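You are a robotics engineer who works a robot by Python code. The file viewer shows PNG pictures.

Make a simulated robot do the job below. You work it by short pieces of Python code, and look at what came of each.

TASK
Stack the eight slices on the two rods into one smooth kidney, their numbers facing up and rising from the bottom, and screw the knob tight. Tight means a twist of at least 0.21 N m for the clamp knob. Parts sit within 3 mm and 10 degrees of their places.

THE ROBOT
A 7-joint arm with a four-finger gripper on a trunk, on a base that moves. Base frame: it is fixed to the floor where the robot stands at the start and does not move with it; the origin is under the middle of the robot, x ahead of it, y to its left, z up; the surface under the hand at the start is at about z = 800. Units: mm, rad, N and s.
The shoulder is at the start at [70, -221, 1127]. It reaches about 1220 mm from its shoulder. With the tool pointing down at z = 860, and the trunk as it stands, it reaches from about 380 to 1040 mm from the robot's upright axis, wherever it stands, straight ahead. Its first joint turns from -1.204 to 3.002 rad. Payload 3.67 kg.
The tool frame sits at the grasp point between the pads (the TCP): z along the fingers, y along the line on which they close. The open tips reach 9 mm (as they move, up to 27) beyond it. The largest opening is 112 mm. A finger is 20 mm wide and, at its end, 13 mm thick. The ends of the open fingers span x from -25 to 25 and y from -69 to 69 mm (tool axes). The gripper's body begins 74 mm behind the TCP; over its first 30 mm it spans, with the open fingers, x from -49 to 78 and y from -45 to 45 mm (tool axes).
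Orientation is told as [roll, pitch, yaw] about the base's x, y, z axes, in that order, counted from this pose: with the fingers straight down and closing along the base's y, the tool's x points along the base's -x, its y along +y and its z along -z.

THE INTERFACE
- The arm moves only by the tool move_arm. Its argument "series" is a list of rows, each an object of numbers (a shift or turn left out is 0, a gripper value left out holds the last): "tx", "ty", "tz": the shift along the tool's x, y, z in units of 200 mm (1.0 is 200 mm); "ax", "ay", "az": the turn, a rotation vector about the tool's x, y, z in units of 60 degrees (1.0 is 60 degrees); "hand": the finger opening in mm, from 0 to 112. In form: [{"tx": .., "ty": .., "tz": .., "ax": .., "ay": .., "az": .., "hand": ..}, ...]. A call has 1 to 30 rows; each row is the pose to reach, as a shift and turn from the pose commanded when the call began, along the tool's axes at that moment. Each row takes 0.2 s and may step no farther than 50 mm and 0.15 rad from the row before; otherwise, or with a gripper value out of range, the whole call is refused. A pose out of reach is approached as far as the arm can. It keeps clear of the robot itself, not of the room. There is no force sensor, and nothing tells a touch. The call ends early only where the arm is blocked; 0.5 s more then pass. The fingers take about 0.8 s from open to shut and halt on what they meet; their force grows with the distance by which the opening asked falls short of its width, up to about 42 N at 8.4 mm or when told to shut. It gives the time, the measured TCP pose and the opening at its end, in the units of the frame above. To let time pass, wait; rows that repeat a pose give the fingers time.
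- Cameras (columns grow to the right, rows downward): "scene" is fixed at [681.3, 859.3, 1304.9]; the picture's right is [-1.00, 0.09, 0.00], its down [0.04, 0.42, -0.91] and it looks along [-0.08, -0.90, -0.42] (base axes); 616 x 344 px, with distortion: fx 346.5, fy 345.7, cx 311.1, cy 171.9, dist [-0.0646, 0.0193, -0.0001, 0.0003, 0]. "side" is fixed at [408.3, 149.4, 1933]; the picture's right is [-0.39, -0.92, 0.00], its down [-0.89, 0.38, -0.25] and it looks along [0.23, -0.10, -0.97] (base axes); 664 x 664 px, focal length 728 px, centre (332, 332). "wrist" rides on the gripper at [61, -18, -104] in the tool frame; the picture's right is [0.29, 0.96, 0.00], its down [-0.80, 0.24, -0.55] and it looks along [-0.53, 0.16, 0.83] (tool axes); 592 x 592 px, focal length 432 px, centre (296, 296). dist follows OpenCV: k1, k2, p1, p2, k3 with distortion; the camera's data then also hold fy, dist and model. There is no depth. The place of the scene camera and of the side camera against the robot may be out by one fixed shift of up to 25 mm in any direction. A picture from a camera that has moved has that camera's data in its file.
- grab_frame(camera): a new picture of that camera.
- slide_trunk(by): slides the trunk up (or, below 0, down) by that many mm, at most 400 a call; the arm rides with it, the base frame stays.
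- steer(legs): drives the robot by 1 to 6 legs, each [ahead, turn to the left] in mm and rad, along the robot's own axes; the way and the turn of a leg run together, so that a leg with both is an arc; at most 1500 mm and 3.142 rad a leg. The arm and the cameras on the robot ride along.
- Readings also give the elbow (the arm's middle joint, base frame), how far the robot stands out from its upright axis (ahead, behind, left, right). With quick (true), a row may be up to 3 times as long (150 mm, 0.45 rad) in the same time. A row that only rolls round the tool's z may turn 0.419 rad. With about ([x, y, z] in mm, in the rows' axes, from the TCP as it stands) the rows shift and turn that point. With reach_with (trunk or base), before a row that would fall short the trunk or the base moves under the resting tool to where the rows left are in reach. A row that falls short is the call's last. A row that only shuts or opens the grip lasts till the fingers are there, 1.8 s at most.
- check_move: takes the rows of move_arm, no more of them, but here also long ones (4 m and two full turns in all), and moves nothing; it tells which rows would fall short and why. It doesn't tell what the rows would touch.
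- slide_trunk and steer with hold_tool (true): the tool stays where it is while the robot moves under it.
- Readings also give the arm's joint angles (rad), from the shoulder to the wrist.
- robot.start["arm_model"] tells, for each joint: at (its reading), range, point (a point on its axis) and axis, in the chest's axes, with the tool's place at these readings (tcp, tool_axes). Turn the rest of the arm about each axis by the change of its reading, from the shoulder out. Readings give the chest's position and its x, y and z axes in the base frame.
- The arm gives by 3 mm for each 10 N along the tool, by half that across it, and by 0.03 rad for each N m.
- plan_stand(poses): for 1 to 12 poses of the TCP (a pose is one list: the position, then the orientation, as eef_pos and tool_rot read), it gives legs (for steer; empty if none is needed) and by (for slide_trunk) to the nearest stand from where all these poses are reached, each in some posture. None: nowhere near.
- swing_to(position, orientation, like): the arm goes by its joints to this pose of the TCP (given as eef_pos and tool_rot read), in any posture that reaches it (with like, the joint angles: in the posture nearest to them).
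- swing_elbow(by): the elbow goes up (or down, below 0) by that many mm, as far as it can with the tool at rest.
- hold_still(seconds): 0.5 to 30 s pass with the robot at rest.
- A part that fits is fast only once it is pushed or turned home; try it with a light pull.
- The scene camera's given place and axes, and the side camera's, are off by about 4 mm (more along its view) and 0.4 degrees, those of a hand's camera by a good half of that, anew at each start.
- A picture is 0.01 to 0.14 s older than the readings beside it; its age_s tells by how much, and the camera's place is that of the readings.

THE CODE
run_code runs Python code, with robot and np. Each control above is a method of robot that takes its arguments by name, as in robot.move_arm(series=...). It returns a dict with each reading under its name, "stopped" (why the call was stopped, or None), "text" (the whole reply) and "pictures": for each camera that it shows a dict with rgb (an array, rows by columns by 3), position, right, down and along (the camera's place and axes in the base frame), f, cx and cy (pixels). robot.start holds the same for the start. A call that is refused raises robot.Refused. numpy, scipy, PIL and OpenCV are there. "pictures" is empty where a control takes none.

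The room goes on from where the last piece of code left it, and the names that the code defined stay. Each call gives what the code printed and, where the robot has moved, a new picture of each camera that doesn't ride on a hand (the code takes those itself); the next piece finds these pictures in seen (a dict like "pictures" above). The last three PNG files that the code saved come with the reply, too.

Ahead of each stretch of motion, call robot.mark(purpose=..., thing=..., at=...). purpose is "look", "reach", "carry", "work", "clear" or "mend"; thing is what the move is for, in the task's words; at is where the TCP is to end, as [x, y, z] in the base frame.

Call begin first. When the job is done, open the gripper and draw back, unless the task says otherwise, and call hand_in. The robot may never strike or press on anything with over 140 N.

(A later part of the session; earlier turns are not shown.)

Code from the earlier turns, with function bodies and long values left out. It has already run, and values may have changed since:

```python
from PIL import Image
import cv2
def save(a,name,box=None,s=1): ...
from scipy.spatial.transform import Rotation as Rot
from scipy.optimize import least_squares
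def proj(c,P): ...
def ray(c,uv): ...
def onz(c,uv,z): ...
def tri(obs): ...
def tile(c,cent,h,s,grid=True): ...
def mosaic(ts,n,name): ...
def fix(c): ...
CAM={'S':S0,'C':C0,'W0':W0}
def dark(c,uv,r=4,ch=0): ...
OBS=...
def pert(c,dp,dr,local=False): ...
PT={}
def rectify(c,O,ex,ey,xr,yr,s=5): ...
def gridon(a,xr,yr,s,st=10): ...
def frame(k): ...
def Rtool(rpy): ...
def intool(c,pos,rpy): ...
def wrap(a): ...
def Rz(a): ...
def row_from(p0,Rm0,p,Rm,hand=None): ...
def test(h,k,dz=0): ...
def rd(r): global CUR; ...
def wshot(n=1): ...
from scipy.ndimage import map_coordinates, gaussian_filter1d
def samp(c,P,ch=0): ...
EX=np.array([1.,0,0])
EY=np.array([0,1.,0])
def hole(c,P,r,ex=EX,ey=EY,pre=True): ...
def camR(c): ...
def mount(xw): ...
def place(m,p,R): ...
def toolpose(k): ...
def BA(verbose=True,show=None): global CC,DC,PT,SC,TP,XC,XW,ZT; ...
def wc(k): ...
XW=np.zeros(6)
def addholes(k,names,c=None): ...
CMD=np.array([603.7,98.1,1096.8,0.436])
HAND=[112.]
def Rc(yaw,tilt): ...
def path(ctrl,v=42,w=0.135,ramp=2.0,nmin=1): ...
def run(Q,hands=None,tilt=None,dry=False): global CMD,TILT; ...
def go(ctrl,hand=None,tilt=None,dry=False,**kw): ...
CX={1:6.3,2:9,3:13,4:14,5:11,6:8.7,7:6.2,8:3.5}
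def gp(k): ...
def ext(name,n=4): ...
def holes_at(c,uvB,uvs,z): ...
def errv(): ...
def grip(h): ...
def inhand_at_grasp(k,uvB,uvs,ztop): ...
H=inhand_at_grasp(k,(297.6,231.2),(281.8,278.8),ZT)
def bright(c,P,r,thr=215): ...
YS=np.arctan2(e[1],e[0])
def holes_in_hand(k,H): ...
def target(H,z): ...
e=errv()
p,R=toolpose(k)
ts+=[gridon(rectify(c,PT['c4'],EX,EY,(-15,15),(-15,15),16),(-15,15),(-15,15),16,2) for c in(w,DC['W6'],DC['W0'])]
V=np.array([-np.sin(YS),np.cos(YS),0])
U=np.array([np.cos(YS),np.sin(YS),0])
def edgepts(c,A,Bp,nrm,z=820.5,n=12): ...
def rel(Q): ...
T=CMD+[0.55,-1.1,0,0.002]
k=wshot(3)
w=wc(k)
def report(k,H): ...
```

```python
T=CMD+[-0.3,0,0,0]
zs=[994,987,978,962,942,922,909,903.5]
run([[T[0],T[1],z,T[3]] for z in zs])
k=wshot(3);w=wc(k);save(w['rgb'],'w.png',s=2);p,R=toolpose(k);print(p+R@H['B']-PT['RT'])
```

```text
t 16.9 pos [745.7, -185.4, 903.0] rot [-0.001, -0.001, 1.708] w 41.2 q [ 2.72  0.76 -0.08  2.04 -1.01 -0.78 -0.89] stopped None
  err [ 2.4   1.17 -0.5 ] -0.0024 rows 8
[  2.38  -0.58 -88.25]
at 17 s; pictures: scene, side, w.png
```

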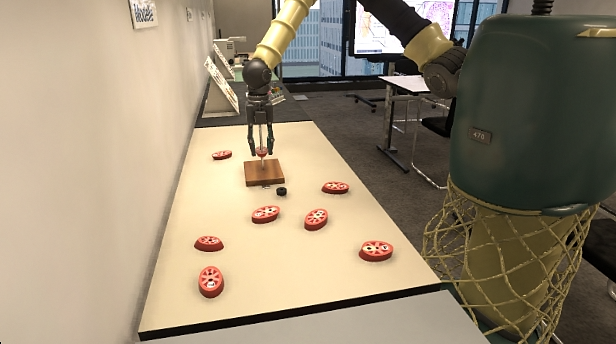

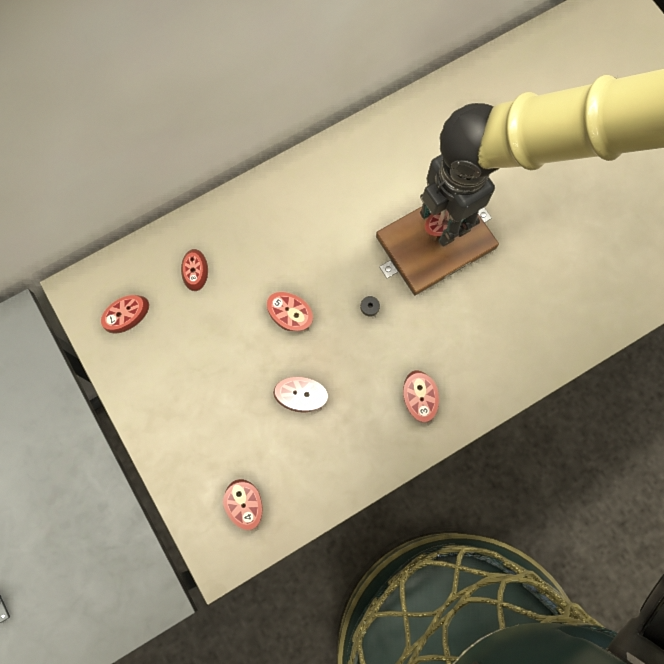

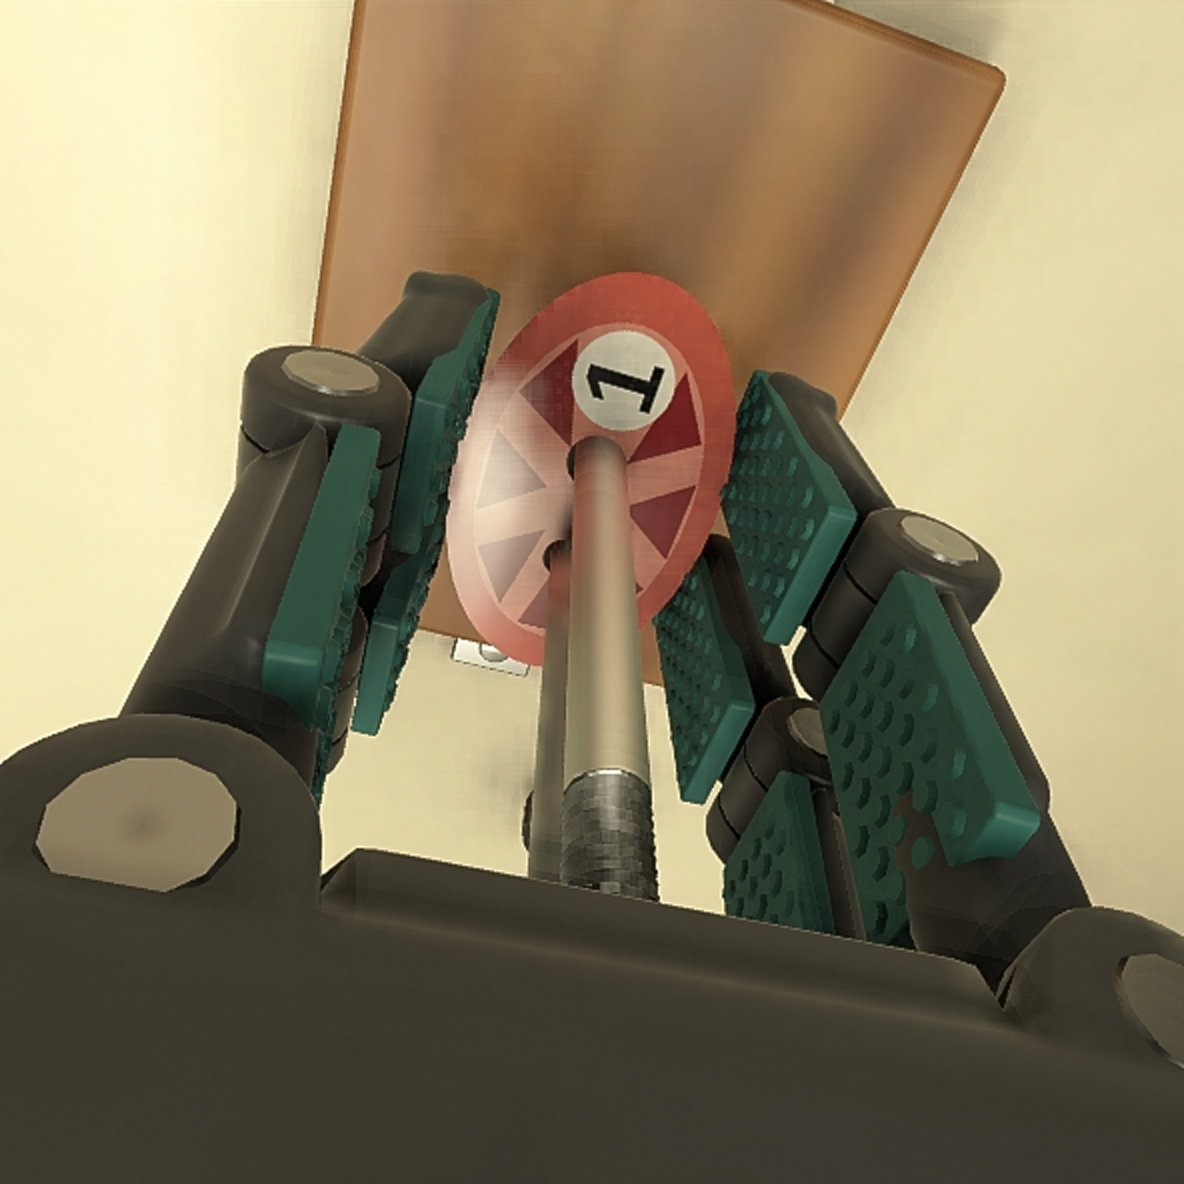

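```python
robot.mark(purpose='clear',thing='slice 1',at=[float(CMD[0]),float(CMD[1]),float(CMD[2])])
grip(68)
k=wshot(3);save(CAM[k]['rgb'],'a.png',s=1.5);KS1=k
```

```text
t 17.7 pos [745.6, -185.2, 903.1] rot [-0.002, -0.002, 1.708] w 68.0 q [ 2.72  0.76 -0.08  2.04 -1.01 -0.78 -0.89] stopped None
  err [ 2.3   1.37 -0.4 ] -0.0024 rows 1
at 18 s; pictures: scene, side, a.png
```

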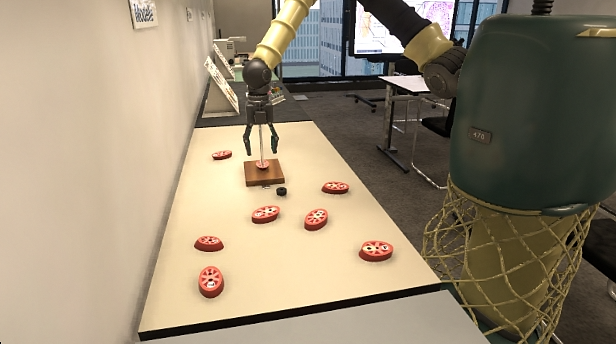

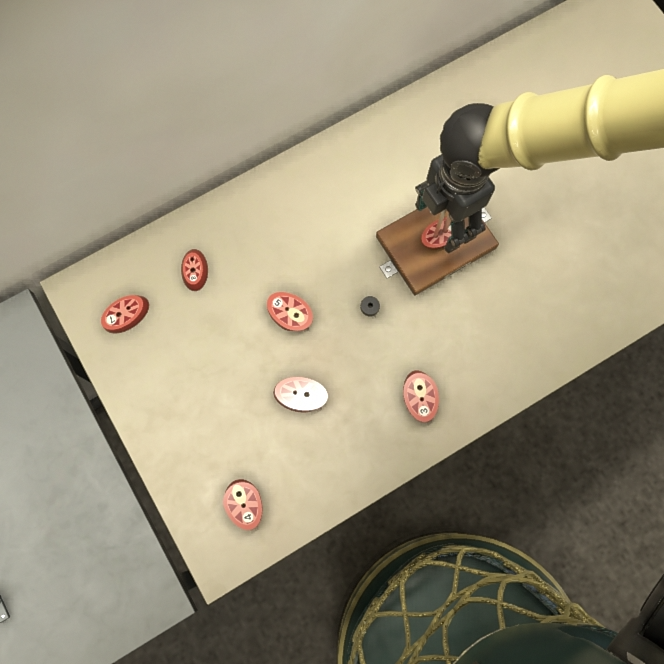

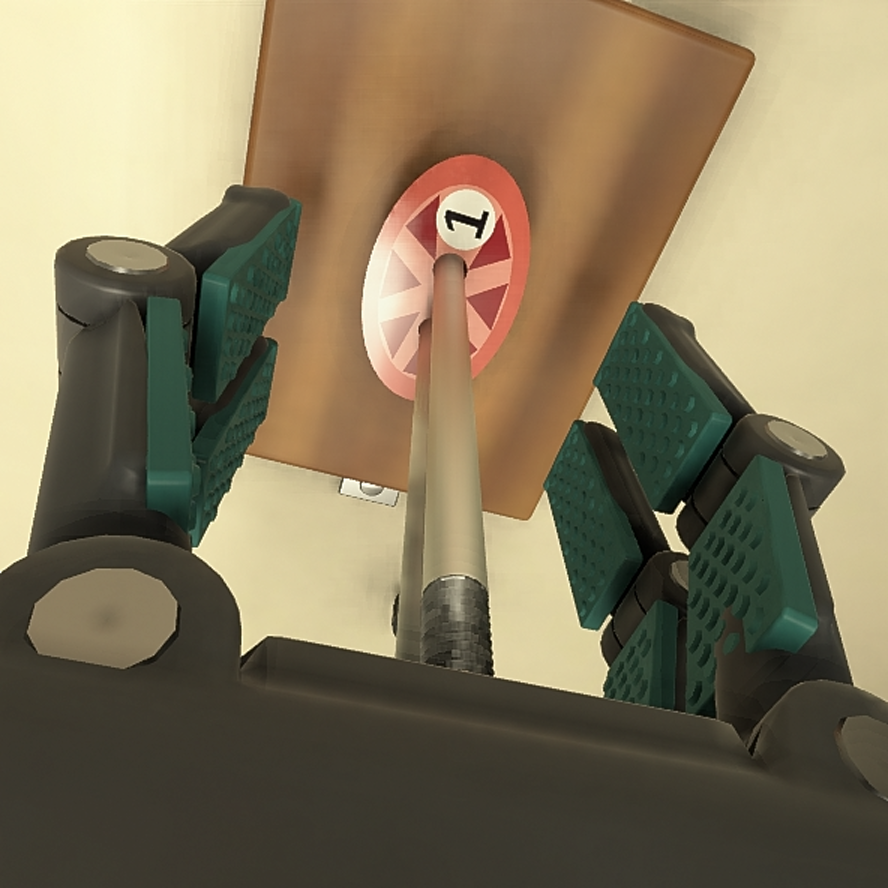

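```python
PL=dict(z=820.3,v1=59.65,v0=-59.75,u0=-69.5,u1=89.3)
def plate_edges(c):
    O=PT['R0']*[1,1,0]+[0,0,PL['z']];out=[]
    for nm,d,nn,rng in(('v1',U,V,(-64,84)),('v0',U,-V,(-64,84)),('u0',V,-U,(-54,54)),('u1',V,U,(-54,54))):
        for t in np.arange(rng[0],rng[1],2.):
            if nm[0]=='u' and abs(t)<16: continue
            P=O+abs(PL[nm])*nn+t*d;rr=np.linspace(-6,6,121);Ps=P+rr[:,None]*nn;uv=proj(c,Ps)
            if uv.min()<2 or uv.max()>589: continue
            if (c['position']-P)@nn>-3: continue
            g=samp(c,Ps,2);rch=samp(c,Ps,0);gch=samp(c,Ps,1)
            if not(g[-20:].min()>125 and gch[-20:].min()>0.85*rch[-20:].max() and rch[:20].min()>95 and (gch[:20]<0.87*rch[:20]).all() and (gch[:20]>0.58*rch[:20]).all()): continue
            i=np.argmax(np.diff(gaussian_filter1d(g,4)));w_=14
            if i<w_+5 or i>120-w_-5: continue
            m=(g[i-w_:i].min()+g[i:i+w_].max())/2;j=np.where((g[:-1]<m)&(g[1:]>=m))[0]
            if not len(j): continue
            j=j[np.argmin(abs(j-i))];Q=P+nn*(rr[j]+0.1*(m-g[j])/(g[j+1]-g[j]));out.append((nm,proj(c,Q)[0]))
    return out
def backz(c,uv,z):
    d=((uv[:,:1]-c['cx'])/c['f'])*c['right']+((uv[:,1:]-c['cy'])/c['f'])*c['down']+c['along']
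    return c['position']+d*((z-c['position'][2])/d[:,2:])
def locate(k,verbose=True):
    p,R=toolpose(k);m=mount(XW);E=plate_edges(wc(k));uv=np.array([e[1] for e in E]);isv=np.array([e[0][0]=='v' for e in E]);val=np.array([PL[e[0]] for e in E])
    def res(x):
        c=place(m,p+x[:3],Rot.from_rotvec(x[3:]/1000).as_matrix()@R);q=rel(backz(c,uv,PL['z']))
        return np.where(isv,q[:,1],q[:,0])-val
    s=least_squares(lambda x:np.r_[res(x)/0.4,x[:3]/[2,2,1],x[3:]/[1,1,1.5]],np.zeros(6),loss='soft_l1')
    r=res(s.x)
    if verbose: print(k,'shift',s.x,{n:(int(sum(e[0]==n for e in E)),round(float(np.median(r[[e[0]==n for e in E]])),2)) for n in sorted({e[0] for e in E})},'sd',round(np.std(r),2))
    return p+s.x[:3],Rot.from_rotvec(s.x[3:]/1000).as_matrix()@R
for k in('W6','W7','W8','W9','W10'):
    p,R=locate(k);print('   pos',p,'big',p+R@(H['B']-8*H['n'])-PT['RT'],'small',p+R@(H['s']-8*H['n'])-PT['rT'], 'camread',CAM[k]['position']-place(mount(np.zeros(6)),p,R)['position'])
p,R=locate('W10');c=place(mount(XW),p,R);c['rgb']=CAM['W10']['rgb']
Image.fromarray(gridon(rectify(c,PT['R0']+[0,0,17],U,V,(-45,65),(-40,40),10),(-45,65),(-40,40),10,5)).save('a.png')
```

```text
W6 shift [-0.4  -0.23  0.29  0.05  0.03  1.67] {'u1': (4, 0.02), 'v0': (35, -0.02), 'v1': (52, -0.0)} sd 0.12
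   pos [ 735.8  -128.23 1021.19] big [-7.53 56.53 21.96] small [-7.38 56.59 39.92] camread [ 0.08  0.76 -0.88]
W7 shift [-0.07 -0.83  1.01  0.04 -0.01  1.4 ] {'u0': (3, 0.18), 'u1': (1, -2.43), 'v0': (37, -0.01), 'v1': (45, -0.0)} sd 0.28
   pos [ 742.83 -183.93 1014.71] big [-0.48  0.89 15.47] small [-0.47  0.94 33.47] camread [ 0.47  0.83 -1.33]
W8 shift [-0.87 -0.11  1.32  0.    0.05  0.56] {'v0': (36, 0.0), 'v1': (44, -0.02)} sd 0.1
   pos [ 744.13 -185.21 1002.02] big [ 0.79 -0.41  2.78] small [ 0.79 -0.36 20.76] camread [-0.78  1.46 -2.87]
W9 shift [-1.57  0.05  1.6  -0.43  0.02 -0.24] {'u0': (2, -0.57), 'u1': (6, 0.12), 'v0': (31, 0.04), 'v1': (31, -0.04)} sd 0.13
   pos [ 744.13 -185.35  904.6 ] big [  0.79  -0.54 -94.64] small [  0.81  -0.49 -76.64] camread [-1.81  1.74 -2.3 ]
W10 shift [-1.57 -0.05  1.65 -0.31 -0.13  0.53] {'u0': (2, -0.74), 'u1': (22, 0.05), 'v0': (20, 0.05), 'v1': (32, -0.02)} sd 0.15
   pos [ 744.03 -185.25  904.75] big [  0.71  -0.4  -94.5 ] small [  0.72  -0.35 -76.48] camread [-1.77  1.85 -2.3 ]
W10 shift [-1.57 -0.05  1.65 -0.31 -0.13  0.53] {'u0': (2, -0.74), 'u1': (22, 0.05), 'v0': (20, 0.05), 'v1': (32, -0.02)} sd 0.15
at 18 s; pictures: a.png
```

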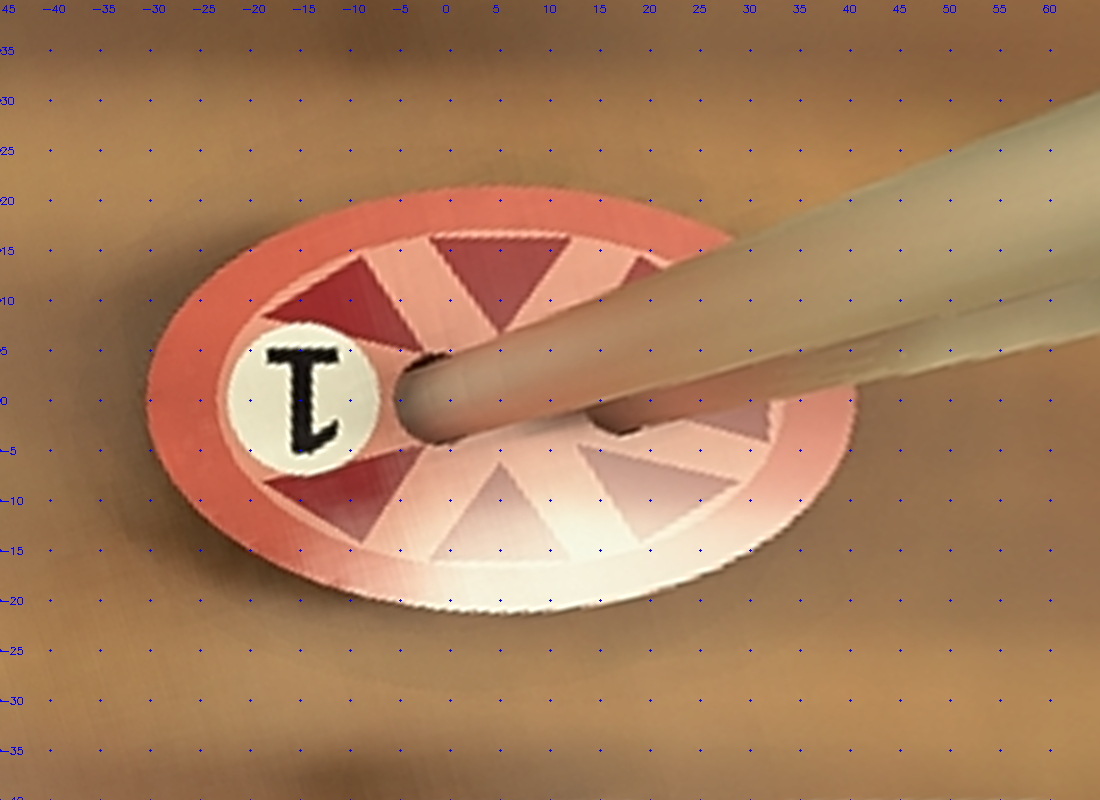

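```python
def plate_edges(c):
    O=PT['R0']*[1,1,0]+[0,0,PL['z']];out=[]
    for nm,d,nn,rng in(('v1',U,V,(-64,84)),('v0',U,-V,(-64,84)),('u0',V,-U,(-55,56)),('u1',V,U,(-55,56))):
        for t in np.arange(rng[0],rng[1],2. if nm[0]=='v' else 1.):
            if nm[0]=='u' and abs(t)<14: continue
            P=O+abs(PL[nm])*nn+t*d;rr=np.linspace(-4.5,4.5,91);Ps=P+rr[:,None]*nn;uv=proj(c,Ps)
            if uv.min()<0 or uv.max()>589: continue
            if (c['position']-P)@nn>-3: continue
            g=samp(c,Ps,2);rch=samp(c,Ps,0);gch=samp(c,Ps,1);ra=gch/np.maximum(rch,1)
            if not(g[-10:].min()>80 and ra[-10:].min()>0.88 and rch[:10].min()>85 and ra[:10].max()<0.87 and ra[:10].min()>0.58): continue
            i=np.argmax(np.diff(gaussian_filter1d(g,4)));w_=12
            if i<w_+2 or i>90-w_-2: continue
            m=(g[i-w_:i].min()+g[i:i+w_].max())/2;j=np.where((g[:-1]<m)&(g[1:]>=m))[0]
            if not len(j): continue
            j=j[np.argmin(abs(j-i))];Q=P+nn*(rr[j]+0.1*(m-g[j])/(g[j+1]-g[j]));out.append((nm,proj(c,Q)[0]))
    return out
PL=dict(z=818.8,v1=59.95,v0=-60.0,u0=-69.9,u1=89.9)
for k in('W6','W7','W8','W9','W10'):
    p,R=locate(k);print('   pos',p,'big',p+R@(H['B']-8*H['n'])-PT['RT'])
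def clearance(Q,op=68,held=None):
    # least distance of fingers, body and a held slice from the rods along a path
    Q=np.vstack([CMD,Q]);t=np.linspace(0,len(Q)-1,len(Q)*8);Q=np.array([np.interp(t,np.arange(len(Q)),Q[:,j]) for j in range(4)]).T
    rp=np.array([[*PT[n][:2],z] for n in('RT','rT') for z in np.arange(PT[n][2],830,-5)])
    boxes=[((-25,op/2,-80),(25,op/2+25,27)),((-25,-op/2-25,-80),(25,-op/2,27)),((-49,-45,-140),(28,45,-74)),((28,-40,-140),(80,5,-98))]
    if held: boxes.append(((-42,-28,0),(42,28,held)))
    best=1e9
    for q in Q:
        L=(rp-q[:3])@Rtool([0,0,q[3]])
        for lo,hi in boxes: best=min(best,np.linalg.norm(np.maximum(0,np.maximum(np.array(lo)-L,L-np.array(hi))),axis=1).min())
    return round(best-4,1)
G,a=gp(2);c0=CMD.copy();OFF=np.array([0.3,1.3,0,0])
ctrl=[c0+[0,0,100,0],c0+[0,-8,150,-0.05],(860,-320,1020,a+0.3),(G[0],G[1]-1,935,a),(G[0],G[1]-1,872,a)]
Q=path(ctrl);print(len(Q),clearance(Q[3:]) if 0 else [clearance(Q)]);print(Q)
```

```text
W6 shift [-0.39  0.88  0.12  0.14  0.39  0.01] {'u1': (22, 0.13), 'v0': (36, -0.01), 'v1': (53, -0.0)} sd 0.61
   pos [ 735.81 -127.12 1021.02] big [-7.54 57.63 21.79]
W7 shift [ 0.05 -1.29  0.78 -0.09  0.    1.07] {'u0': (15, -0.0), 'v0': (42, 0.0), 'v1': (46, -0.0)} sd 0.11
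   pos [ 742.95 -184.39 1014.48] big [-0.36  0.43 15.24]
W8 shift [-0.8  -0.22  1.09 -0.01  0.05  0.6 ] {'u0': (25, 0.0), 'v0': (41, -0.0), 'v1': (44, -0.02)} sd 0.09
   pos [ 744.2  -185.32 1001.79] big [ 0.87 -0.52  2.55]
W9 shift [-1.52  0.26  0.85 -1.3   0.04 -0.69] {'u0': (22, -0.08), 'u1': (13, 0.15), 'v0': (32, 0.08), 'v1': (32, -0.07)} sd 0.12
   pos [ 744.18 -185.14  903.85] big [  0.83  -0.34 -95.39]
W10 shift [-1.62  0.4   0.75 -2.13 -0.35  0.85] {'u0': (21, -0.1), 'u1': (51, 0.05), 'v0': (21, 0.14), 'v1': (35, -0.08)} sd 0.13
   pos [ 743.98 -184.8   903.85] big [  0.67   0.   -95.39]
14 [np.float64(1.1)]
[[ 743.3  -186.59  913.81    1.71]
 [ 743.37 -186.91  944.74    1.71]
 [ 744.25 -188.91  985.92    1.7 ]
 [ 750.91 -198.82 1024.82    1.64]
 [ 769.22 -220.97 1036.96    1.5 ]
 [ 789.01 -242.98 1036.15    1.37]
 [ 809.14 -264.44 1030.25    1.24]
 [ 829.26 -285.06 1020.22    1.11]
 [ 849.11 -304.41 1005.6     0.97]
 [ 868.42 -321.83  984.35    0.84]
 [ 886.16 -336.42  951.93    0.72]
 [ 896.74 -344.36  913.      0.64]
 [ 899.71 -346.44  882.31    0.62]
 [ 899.9  -346.57  872.      0.61]]
at 18 s; pictures: none, as the robot has not moved
```

```python
PL['u1']=89.2
robot.mark(purpose='reach',thing='slice 2',at=[float(G[0]),float(G[1]),835.])
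go(ctrl,dry=True);go(ctrl)
def look_slice(n,z=None):
    k=wshot(3);w=wc(k);save(w['rgb'],'w.png',s=1.5)
    Bw,sw=holes_at(w,proj(w,PT[f'B{n}'])[0],proj(w,PT[f's{n}'])[0],ZT if z is None else z)
    print('moved by',Bw-PT[f'B{n}']);PT[f'B{n}n'],PT[f's{n}n']=Bw,sw
    B,ex,ey=frame(f'{n}n')
    Image.fromarray(gridon(rectify(w,B,ex,ey,(-45,65),(-40,40),10),(-45,65),(-40,40),10,5)).save('a.png')
    return k
k=look_slice(2)
```

```text
14 every row is in reach
t 21.1 pos [900.8, -344.8, 871.6] rot [0.001, -0.003, 0.619] w 68.0 q [ 2.52  0.79 -0.2   1.56 -0.66 -0.82 -0.38] stopped None
  err [ 0.9   1.77 -0.4 ] 0.0042 rows 14
hole [297.24 182.46] [ 893.93 -350.44  816.75] 4.57 0.04 72
hole [284.39 224.53] [ 908.47 -340.02  816.75] 3.56 0.04 72
spacing 17.894364401486346 angle 0.6218910393617829
moved by [1.38 0.32 0.  ]
at 21 s; pictures: scene, side, w.png, a.png
```

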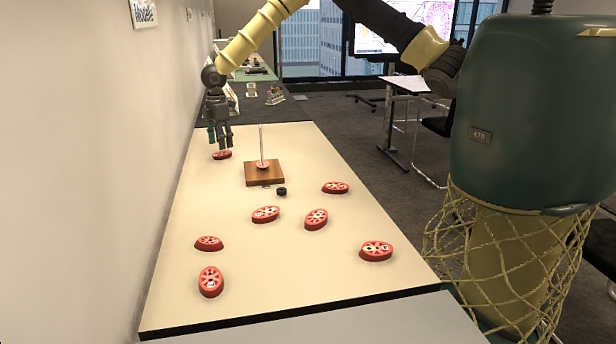

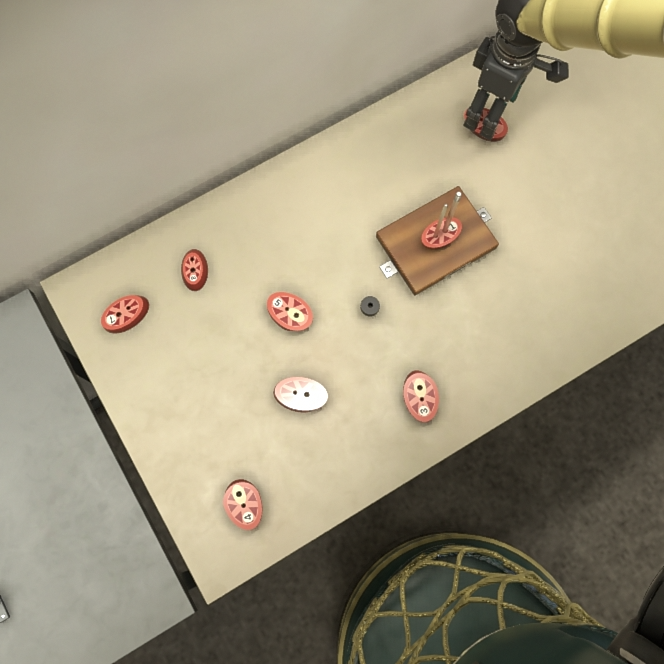

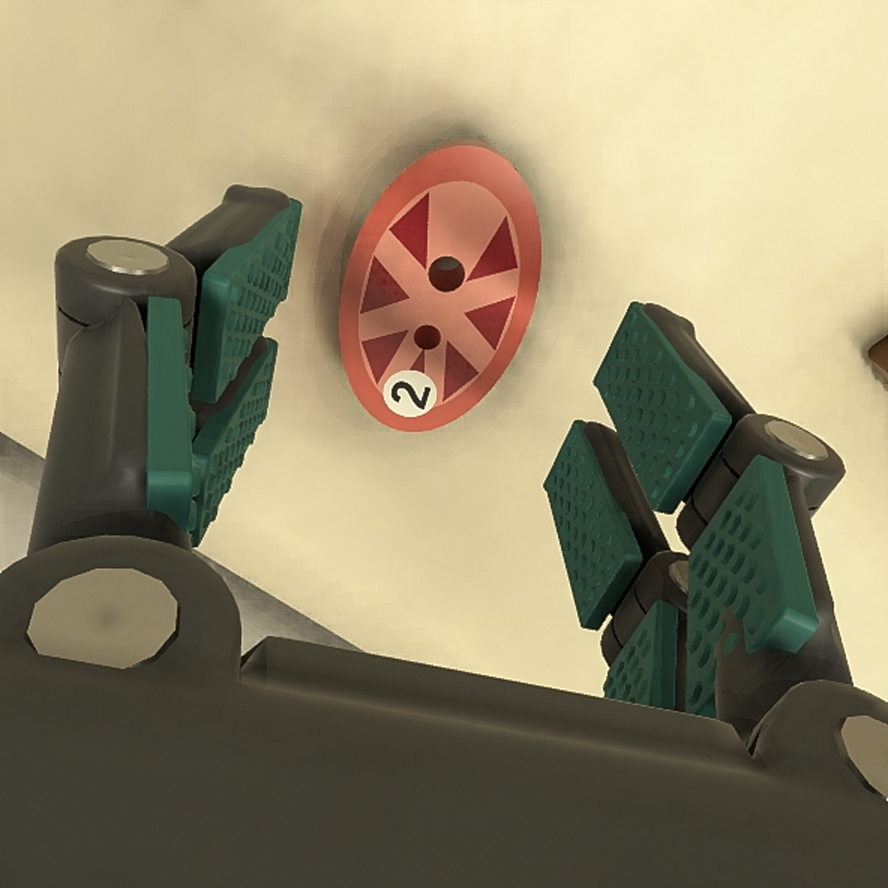

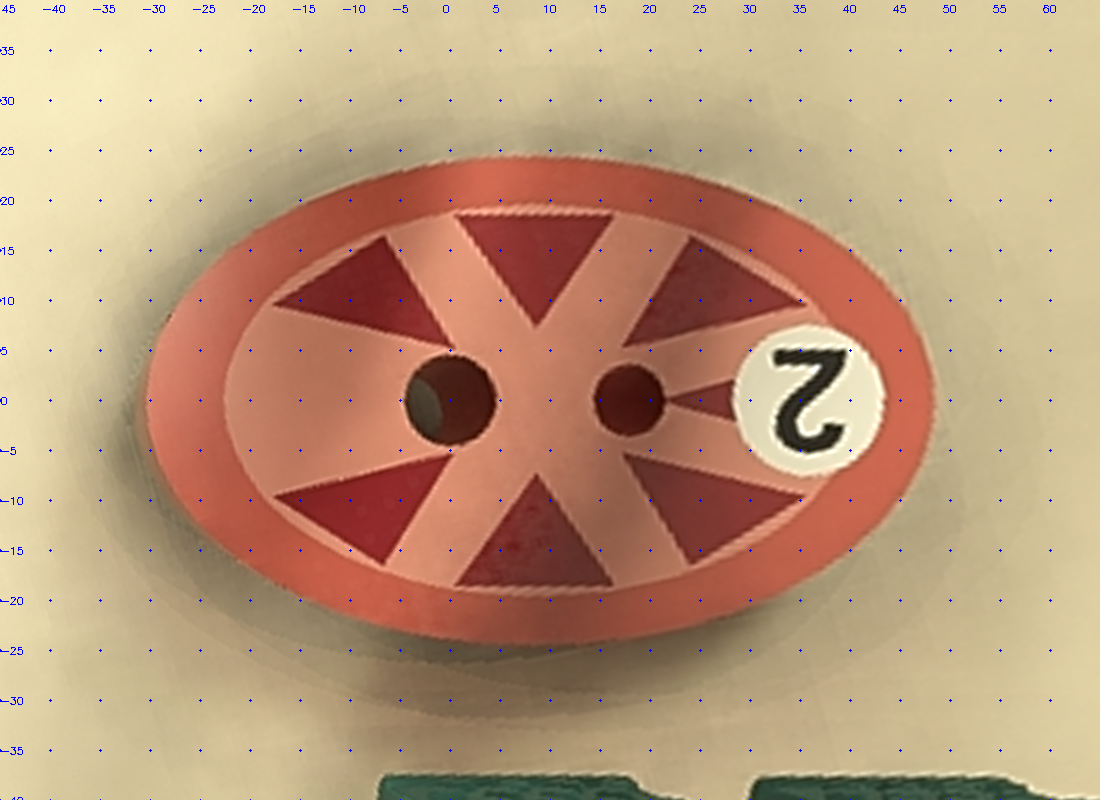

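```python
def pick(n,cx,zt,op):
    global H
    CX[f'{n}n']=cx;G,a=gp(f'{n}n');e=errv()
    T=np.array([G[0],G[1],zt,a])-e
    Q=path([T+[0,0,15,0],T],v=25)
    run(np.vstack([Q,T]),[None]*len(Q)+[op])
    k=wshot(3);save(CAM[k]['rgb'],'w.png',s=1.5);w=wc(k)
    H=inhand_at_grasp(k,proj(w,PT[f'B{n}n'])[0],proj(w,PT[f's{n}n'])[0],ZT);print(H)
pick(2,8.8,835.3,42)
```

```text
t 22.6 pos [901.0, -345.6, 835.0] rot [0.002, -0.003, 0.619] w 47.9 q [ 2.45  0.8  -0.18  1.55 -0.66 -0.78 -0.39] stopped None
  err [ 0.82  1.48 -0.7 ] 0.0013 rows 4
hole [300.56 220.43] [ 892.91 -351.44  816.75] 4.58 0.04 72
hole [284.69 269.26] [ 907.47 -340.97  816.75] 3.57 0.07 72
spacing 17.93352397324377 angle 0.6231415533004839
{'B': array([10.03, -0.1 , 18.22]), 's': array([-7.91, -0.03, 18.27]), 'n': array([-0.,  0., -1.]), 'k': 'W12'}
at 23 s; pictures: scene, side, w.png
```

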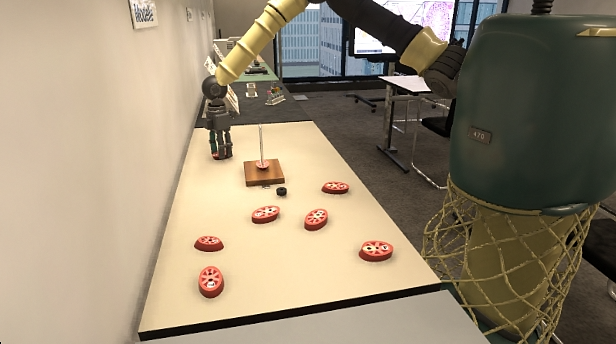

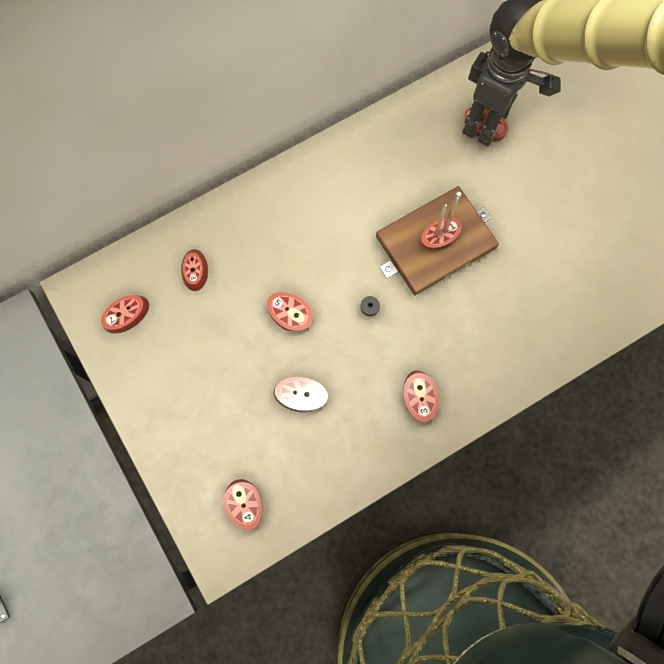

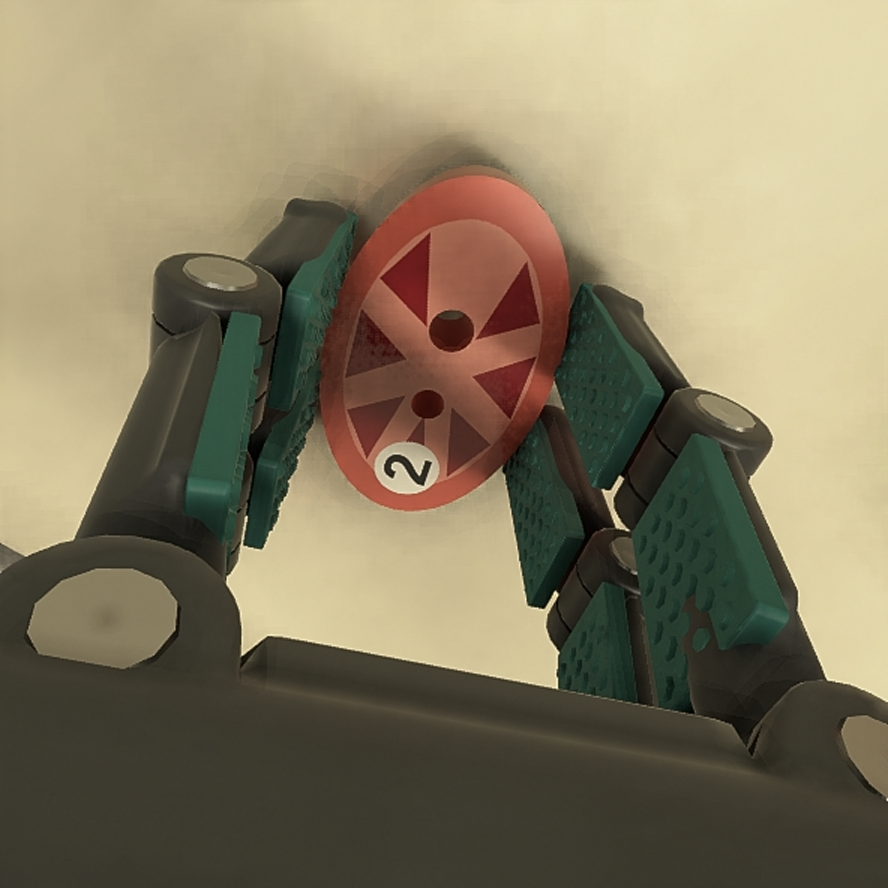

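```python
def rescale(H,wt=0.7):
    cp=mount(XW)['position'];s=1+wt*(18/np.linalg.norm(H['s']-H['B'])-1)
    for n in('B','s'): H[n]=cp+(H[n]-cp)*s
def check_hover():
    k=wshot(3);save(CAM[k]['rgb'],'w.png',s=1.5)
    b,s_=holes_in_hand(k,H);print('  slip',b-H['B'],s_-H['s'])
    if np.linalg.norm(s_-H['s'])>0.15: H['B'],H['s']=b,s_
    p,R=locate(k);eb=p+R@(H['B']-17*H['n'])-PT['RT'];es=p+R@(H['s']-17*H['n'])-PT['rT']
    print('  big',eb,'small',es,'true-cmd',p-CMD[:3],'tilt',R@H['n']*1000);return eb,es
OFF=np.array([0.3,1.3,0,-0.002])
rescale(H);T=target(H,972.5+H['B'][2]+17+5)-OFF;print(T)
robot.mark(purpose='carry',thing='slice 2',at=[float(T[0]),float(T[1]),904.])
c0=CMD.copy()
ctrl=[c0+[0,0,90,0.05],(860,-310,1030,1.0),(T[0]+10,T[1]-12,1045,T[3]-0.05),T+[0,0,20,0],T]
Q=path(ctrl);print(len(Q),clearance(Q,48,36),clearance(Q[:-2],48,36));go(ctrl,dry=True)
go(ctrl);eb,es=check_hover()
```

```text
[ 742.27 -182.22 1013.03    1.7 ]
13 0.6 25.7
13 every row is in reach
t 25.6 pos [744.6, -179.3, 1013.7] rot [0.005, 0.0, 1.708] w 47.9 q [ 2.89  0.75 -0.05  2.01 -0.89 -0.98 -0.96] stopped None
  err [2.33 2.92 0.67] 0.0063 rows 13
  in hand B [300.66 220.49] [ 9.88 -0.02 18.53] 4.55 0.21 61
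  in hand s [284.72 269.21] [-8.06  0.02 18.59] 3.56 0.04 72
  slip [-0.01  0.04  0.  ] [ 0.02  0.   -0.  ]
W13 shift [-0.98 -0.83 -0.29 -0.07  0.02  0.22] {'u0': (6, -0.01), 'u1': (2, -0.95), 'v0': (37, -0.02), 'v1': (40, 0.0)} sd 0.42
  big [0.94 0.76 5.44] small [ 0.79  0.73 23.35] true-cmd [1.36 2.09 0.37] tilt [  2.82   3.9  999.99]
at 26 s; pictures: scene, side, w.png
```

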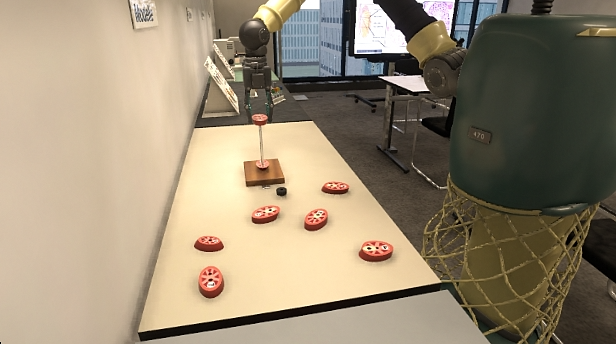

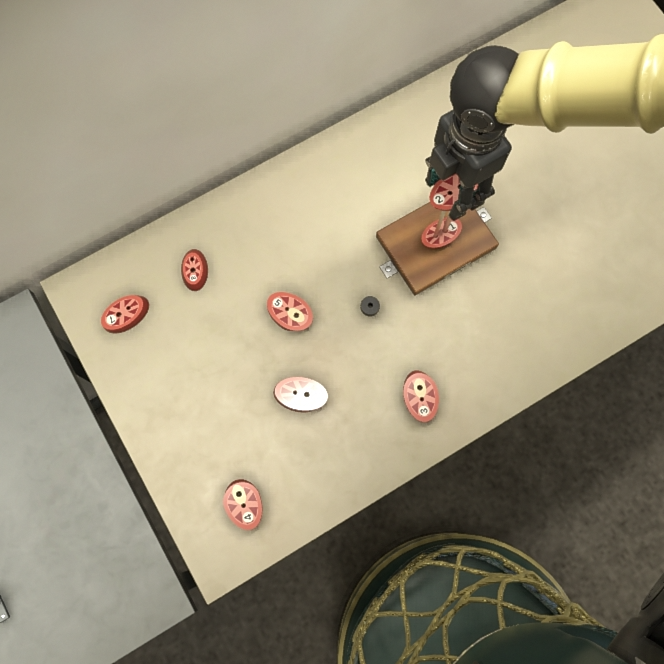

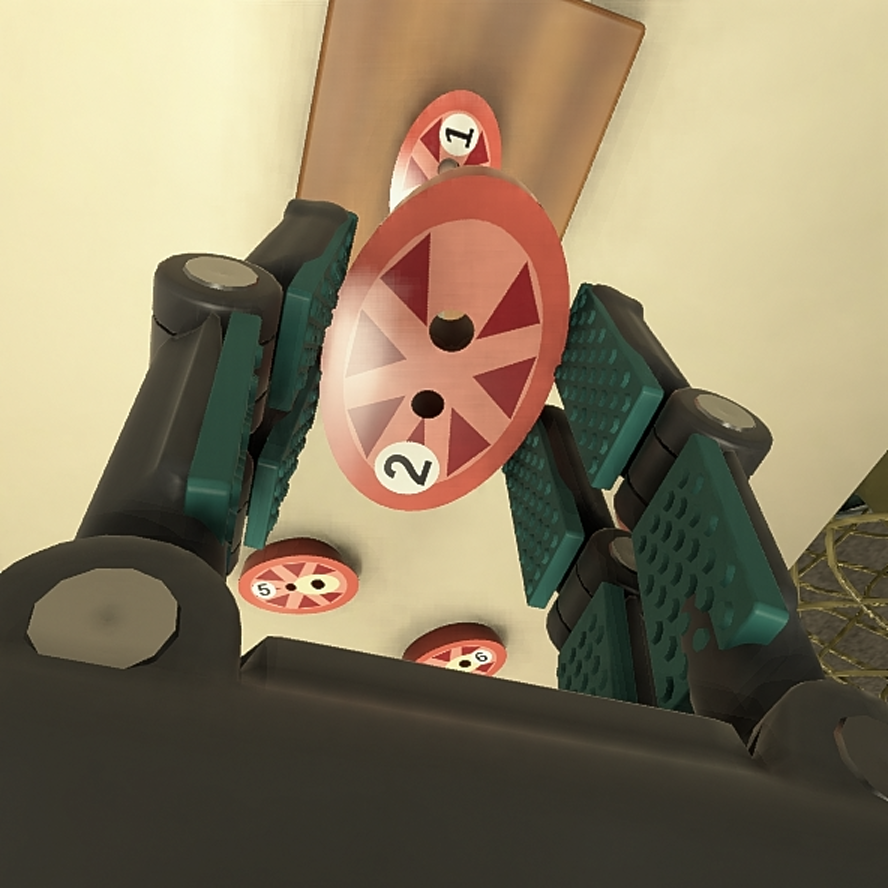

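```python
def thread(eb,es,zend,gain=1.0):
    dy=-((es-eb)@V)/18
    T=CMD+[-eb[0]*gain,-eb[1]*gain,0,dy*0.7];h=eb[2]
    run([T+[0,0,-h*0.45,0],T+[0,0,-h+0.5,0],T+[0,0,-h-2.5,0],T+[0,0,-h-6,0]])
    k=wshot(2);b,s_=holes_in_hand(k,H);p,R=locate(k);eb2=p+R@(H['B']-17*H['n'])-PT['RT'];print('  big',eb2)
    mosaic([tile(wc(k),(296,230),140,3)],1,'a.png')
    if np.linalg.norm(s_-H['s'])>0.5 or errv()[2]>1.8: print('NOT IN');return False
    T=CMD.copy();T[:2]-=np.clip(eb2[:2],-.6,.6)*0.7
    z0=T[2];zs=[z0-7,z0-14,z0-24]
    n=max(2,int(np.ceil((zs[-1]-zend)/17)));zs+=list(zs[-1]+(zend-zs[-1])*np.sin(np.pi/2*np.arange(1,n+1)/n)**0.9*1.0) if n<=2 else list(zs[-1]+(zend-zs[-1])*(1-np.cos(np.pi*(0.25+0.75*np.arange(1,n+1)/n))-(1-np.cos(np.pi*.25)))/(2-(1-np.cos(np.pi*.25))))
    run([[T[0],T[1],z,T[3]] for z in zs])
    k=wshot(2);save(CAM[k]['rgb'],'w.png',s=1.5);p,R=locate(k);print('  top of slice at',p+R@H['B'])
    return True
ok=thread(eb,es,903.0)
```

```text
t 26.8 pos [742.6, -180.8, 1000.1] rot [-0.004, 0.002, 1.697] w 47.9 q [ 2.88  0.74 -0.07  2.03 -0.91 -0.94 -0.94] stopped None
  err [ 1.27  2.18 -1.5 ] 0.001 rows 4
  in hand B [300.67 220.43] [ 9.9  -0.03 18.53] 4.56 0.03 72
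  in hand s [284.72 269.22] [-8.07  0.02 18.59] 3.57 0.04 72
W14 shift [-0.45 -1.17  1.81 -0.06  0.03  0.65] {'u0': (7, 0.0), 'v0': (35, 0.02), 'v1': (40, 0.0)} sd 0.1
  big [-0.29 -1.1  -6.05]
t 28.7 pos [742.2, -181.6, 902.5] rot [-0.004, 0.002, 1.697] w 47.9 q [ 2.71  0.75 -0.08  2.05 -1.   -0.77 -0.87] stopped None
  err [ 0.67  0.96 -0.5 ] 0.001 rows 8
W15 shift [ 0.53 -0.55  0.71 -0.93 -0.16 -0.22] {'u0': (4, -0.75), 'u1': (25, 0.12), 'v0': (32, 0.07), 'v1': (33, -0.06)} sd 0.38
  top of slice at [ 744.08 -192.    884.71]
at 29 s; pictures: scene, side, a.png, w.png
```

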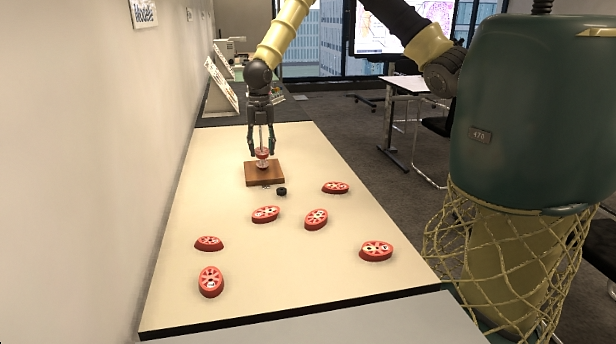

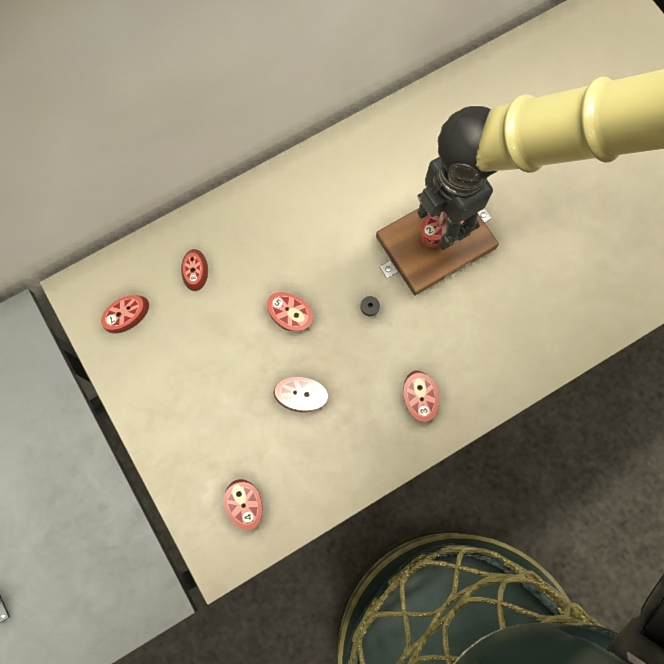

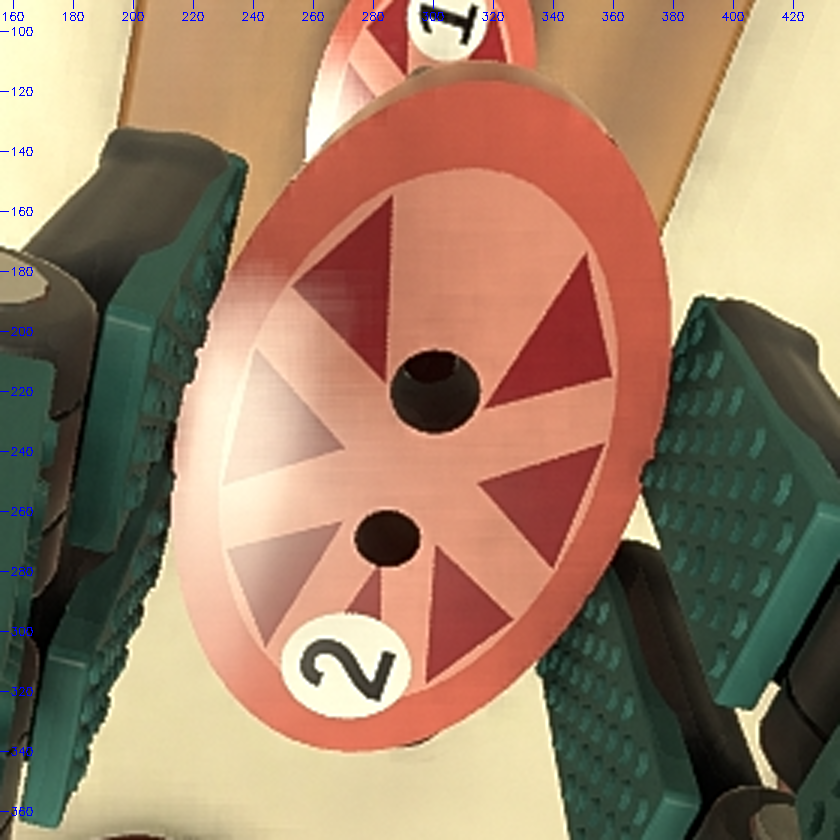

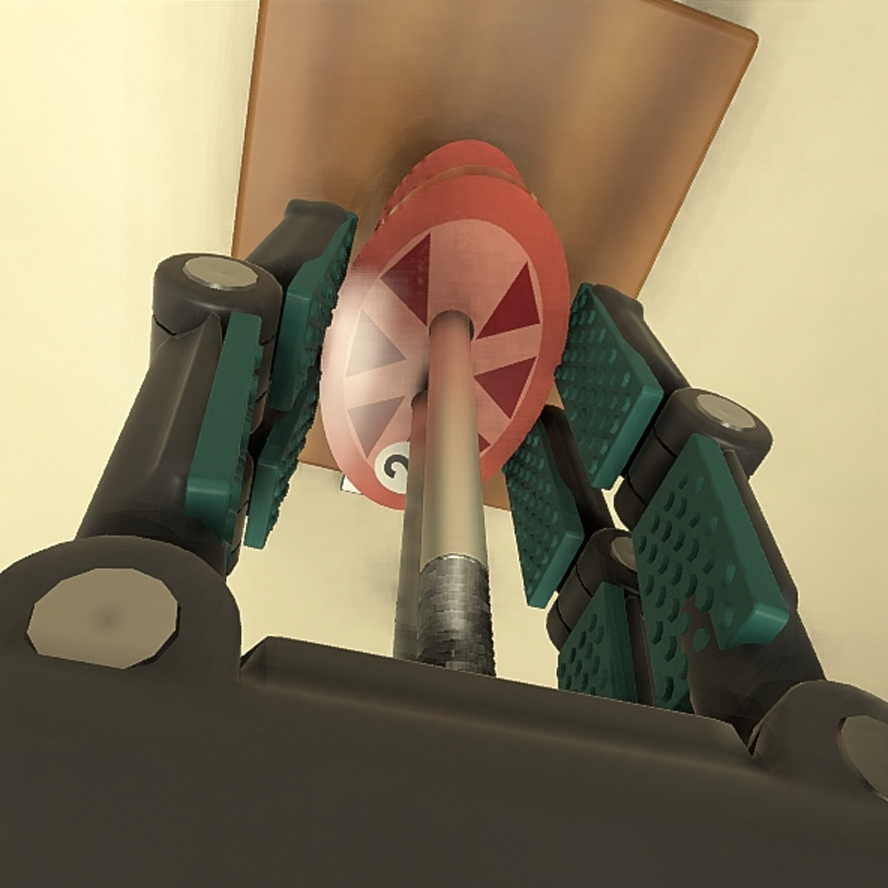

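```python
def release(n,op):
    robot.mark(purpose='clear',thing=f'slice {n}',at=[float(CMD[0]),float(CMD[1]),float(CMD[2])])
    grip(op);k=wshot(3);p,R=locate(k);c=place(mount(XW),p,R);c['rgb']=CAM[k]['rgb']
    Image.fromarray(gridon(rectify(c,PT['R0']*[1,1,0]+[0,0,820.5+17*n],U,V,(-45,65),(-40,40),8),(-45,65),(-40,40),8,5)).save('b.png')
    return k
def reach(n,mid,op,dry=False,aoff=0):
    G,a=gp(n);a=CMD[3]+wrap(a-CMD[3])+aoff;c0=CMD.copy();g=np.array([G[0]-0.5,G[1]-1.4,872,a-0.003])
    up=max(c0[2]+25,1003)
    ctrl=[[c0[0],c0[1],up,c0[3]],[c0[0],c0[1],up+50,c0[3]]] if c0[2]<990 else [[c0[0],c0[1],c0[2]+40,c0[3]]]
    m=c0+(g-c0)*mid[0];m[2]=mid[1]
    ctrl+=[m,g+[0,0,63,0],g]
    Q=path(ctrl);sv=CMD.copy()
    print('rows',len(Q),'clear',[clearance_from(Q,i,op) for i in range(1,6)])
    go(ctrl,dry=True)
    if dry: return
    robot.mark(purpose='reach',thing=f'slice {n}',at=[float(G[0]),float(G[1]),832.])
    go(ctrl,hand=op if abs(op-HAND[0])>3 else None)
def clearance_from(Q,i,op,held=None):
    global CMD
    sv=CMD.copy();CMD=Q[i-1].copy()
    try: return float(clearance(Q[i:],op,held))
    finally: CMD=sv
release(2,72)
reach(3,(0.7,1020),72,dry=True)
```

```text
t 29.4 pos [742.2, -181.3, 902.6] rot [-0.004, 0.002, 1.697] w 71.6 q [ 2.71  0.75 -0.08  2.05 -1.   -0.77 -0.87] stopped None
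  err [ 0.67  1.26 -0.4 ] 0.001 rows 1
W16 shift [ 0.5  -0.77  0.89 -0.43 -0.2   1.3 ] {'u0': (3, -1.01), 'u1': (52, 0.03), 'v0': (21, 0.09), 'v1': (43, -0.04)} sd 0.4
rows 15 clear [10.7, 26.5, 26.6, 30.8, 36.3]
15 every row is in reach
at 29 s; pictures: scene, side, b.png
```

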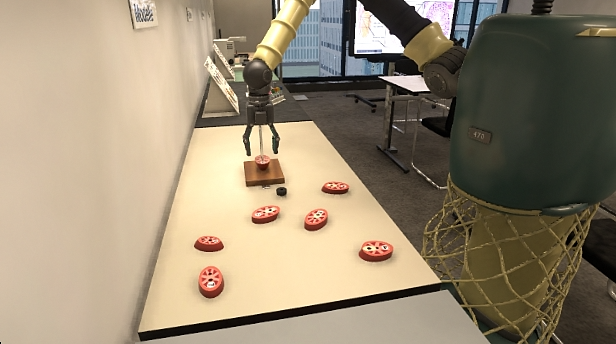

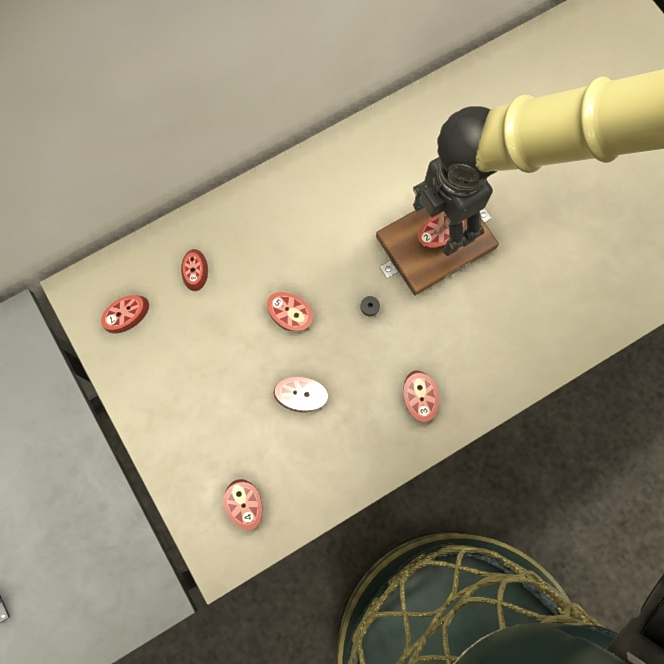

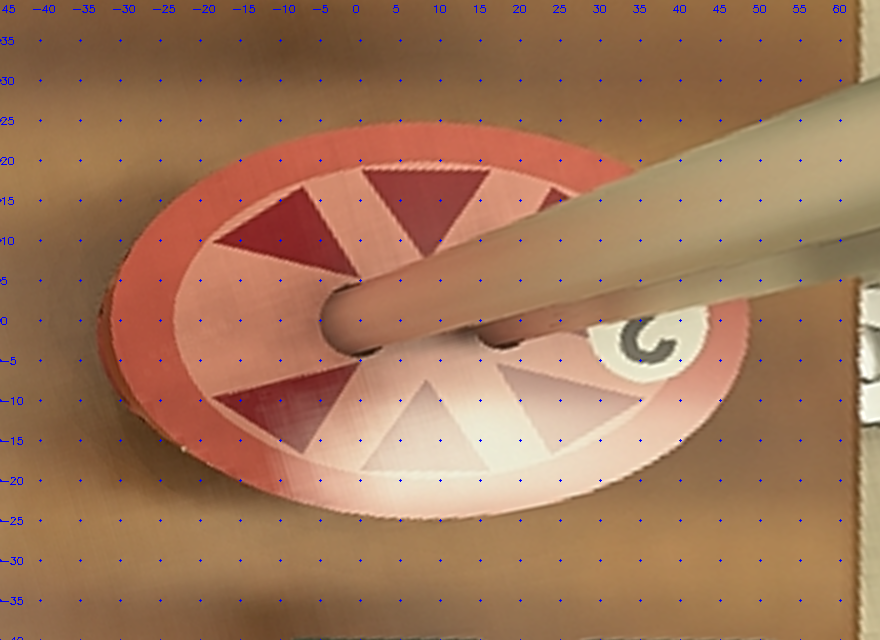

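```python
reach(3,(0.7,1020),72)
k=look_slice(3)
```

```text
rows 15 clear [10.7, 26.5, 26.6, 30.8, 36.3]
15 every row is in reach
t 33.6 pos [521.9, -50.6, 872.1] rot [-0.005, 0.003, 2.882] w 71.6 q [ 2.65  0.21 -0.03  2.5  -0.92 -0.21 -1.66] stopped None
  err [ 1.06 -0.03  0.1 ] 0.0037 rows 15
hole [299.4  172.64] [534.55 -52.82 816.75] 4.56 0.05 72
hole [286.25 215.8 ] [517.22 -48.25 816.75] 3.57 0.05 72
spacing 17.92786560098708 angle 2.8838583487706977
moved by [ 0.65 -0.3   0.  ]
at 34 s; pictures: scene, side, w.png, a.png
```

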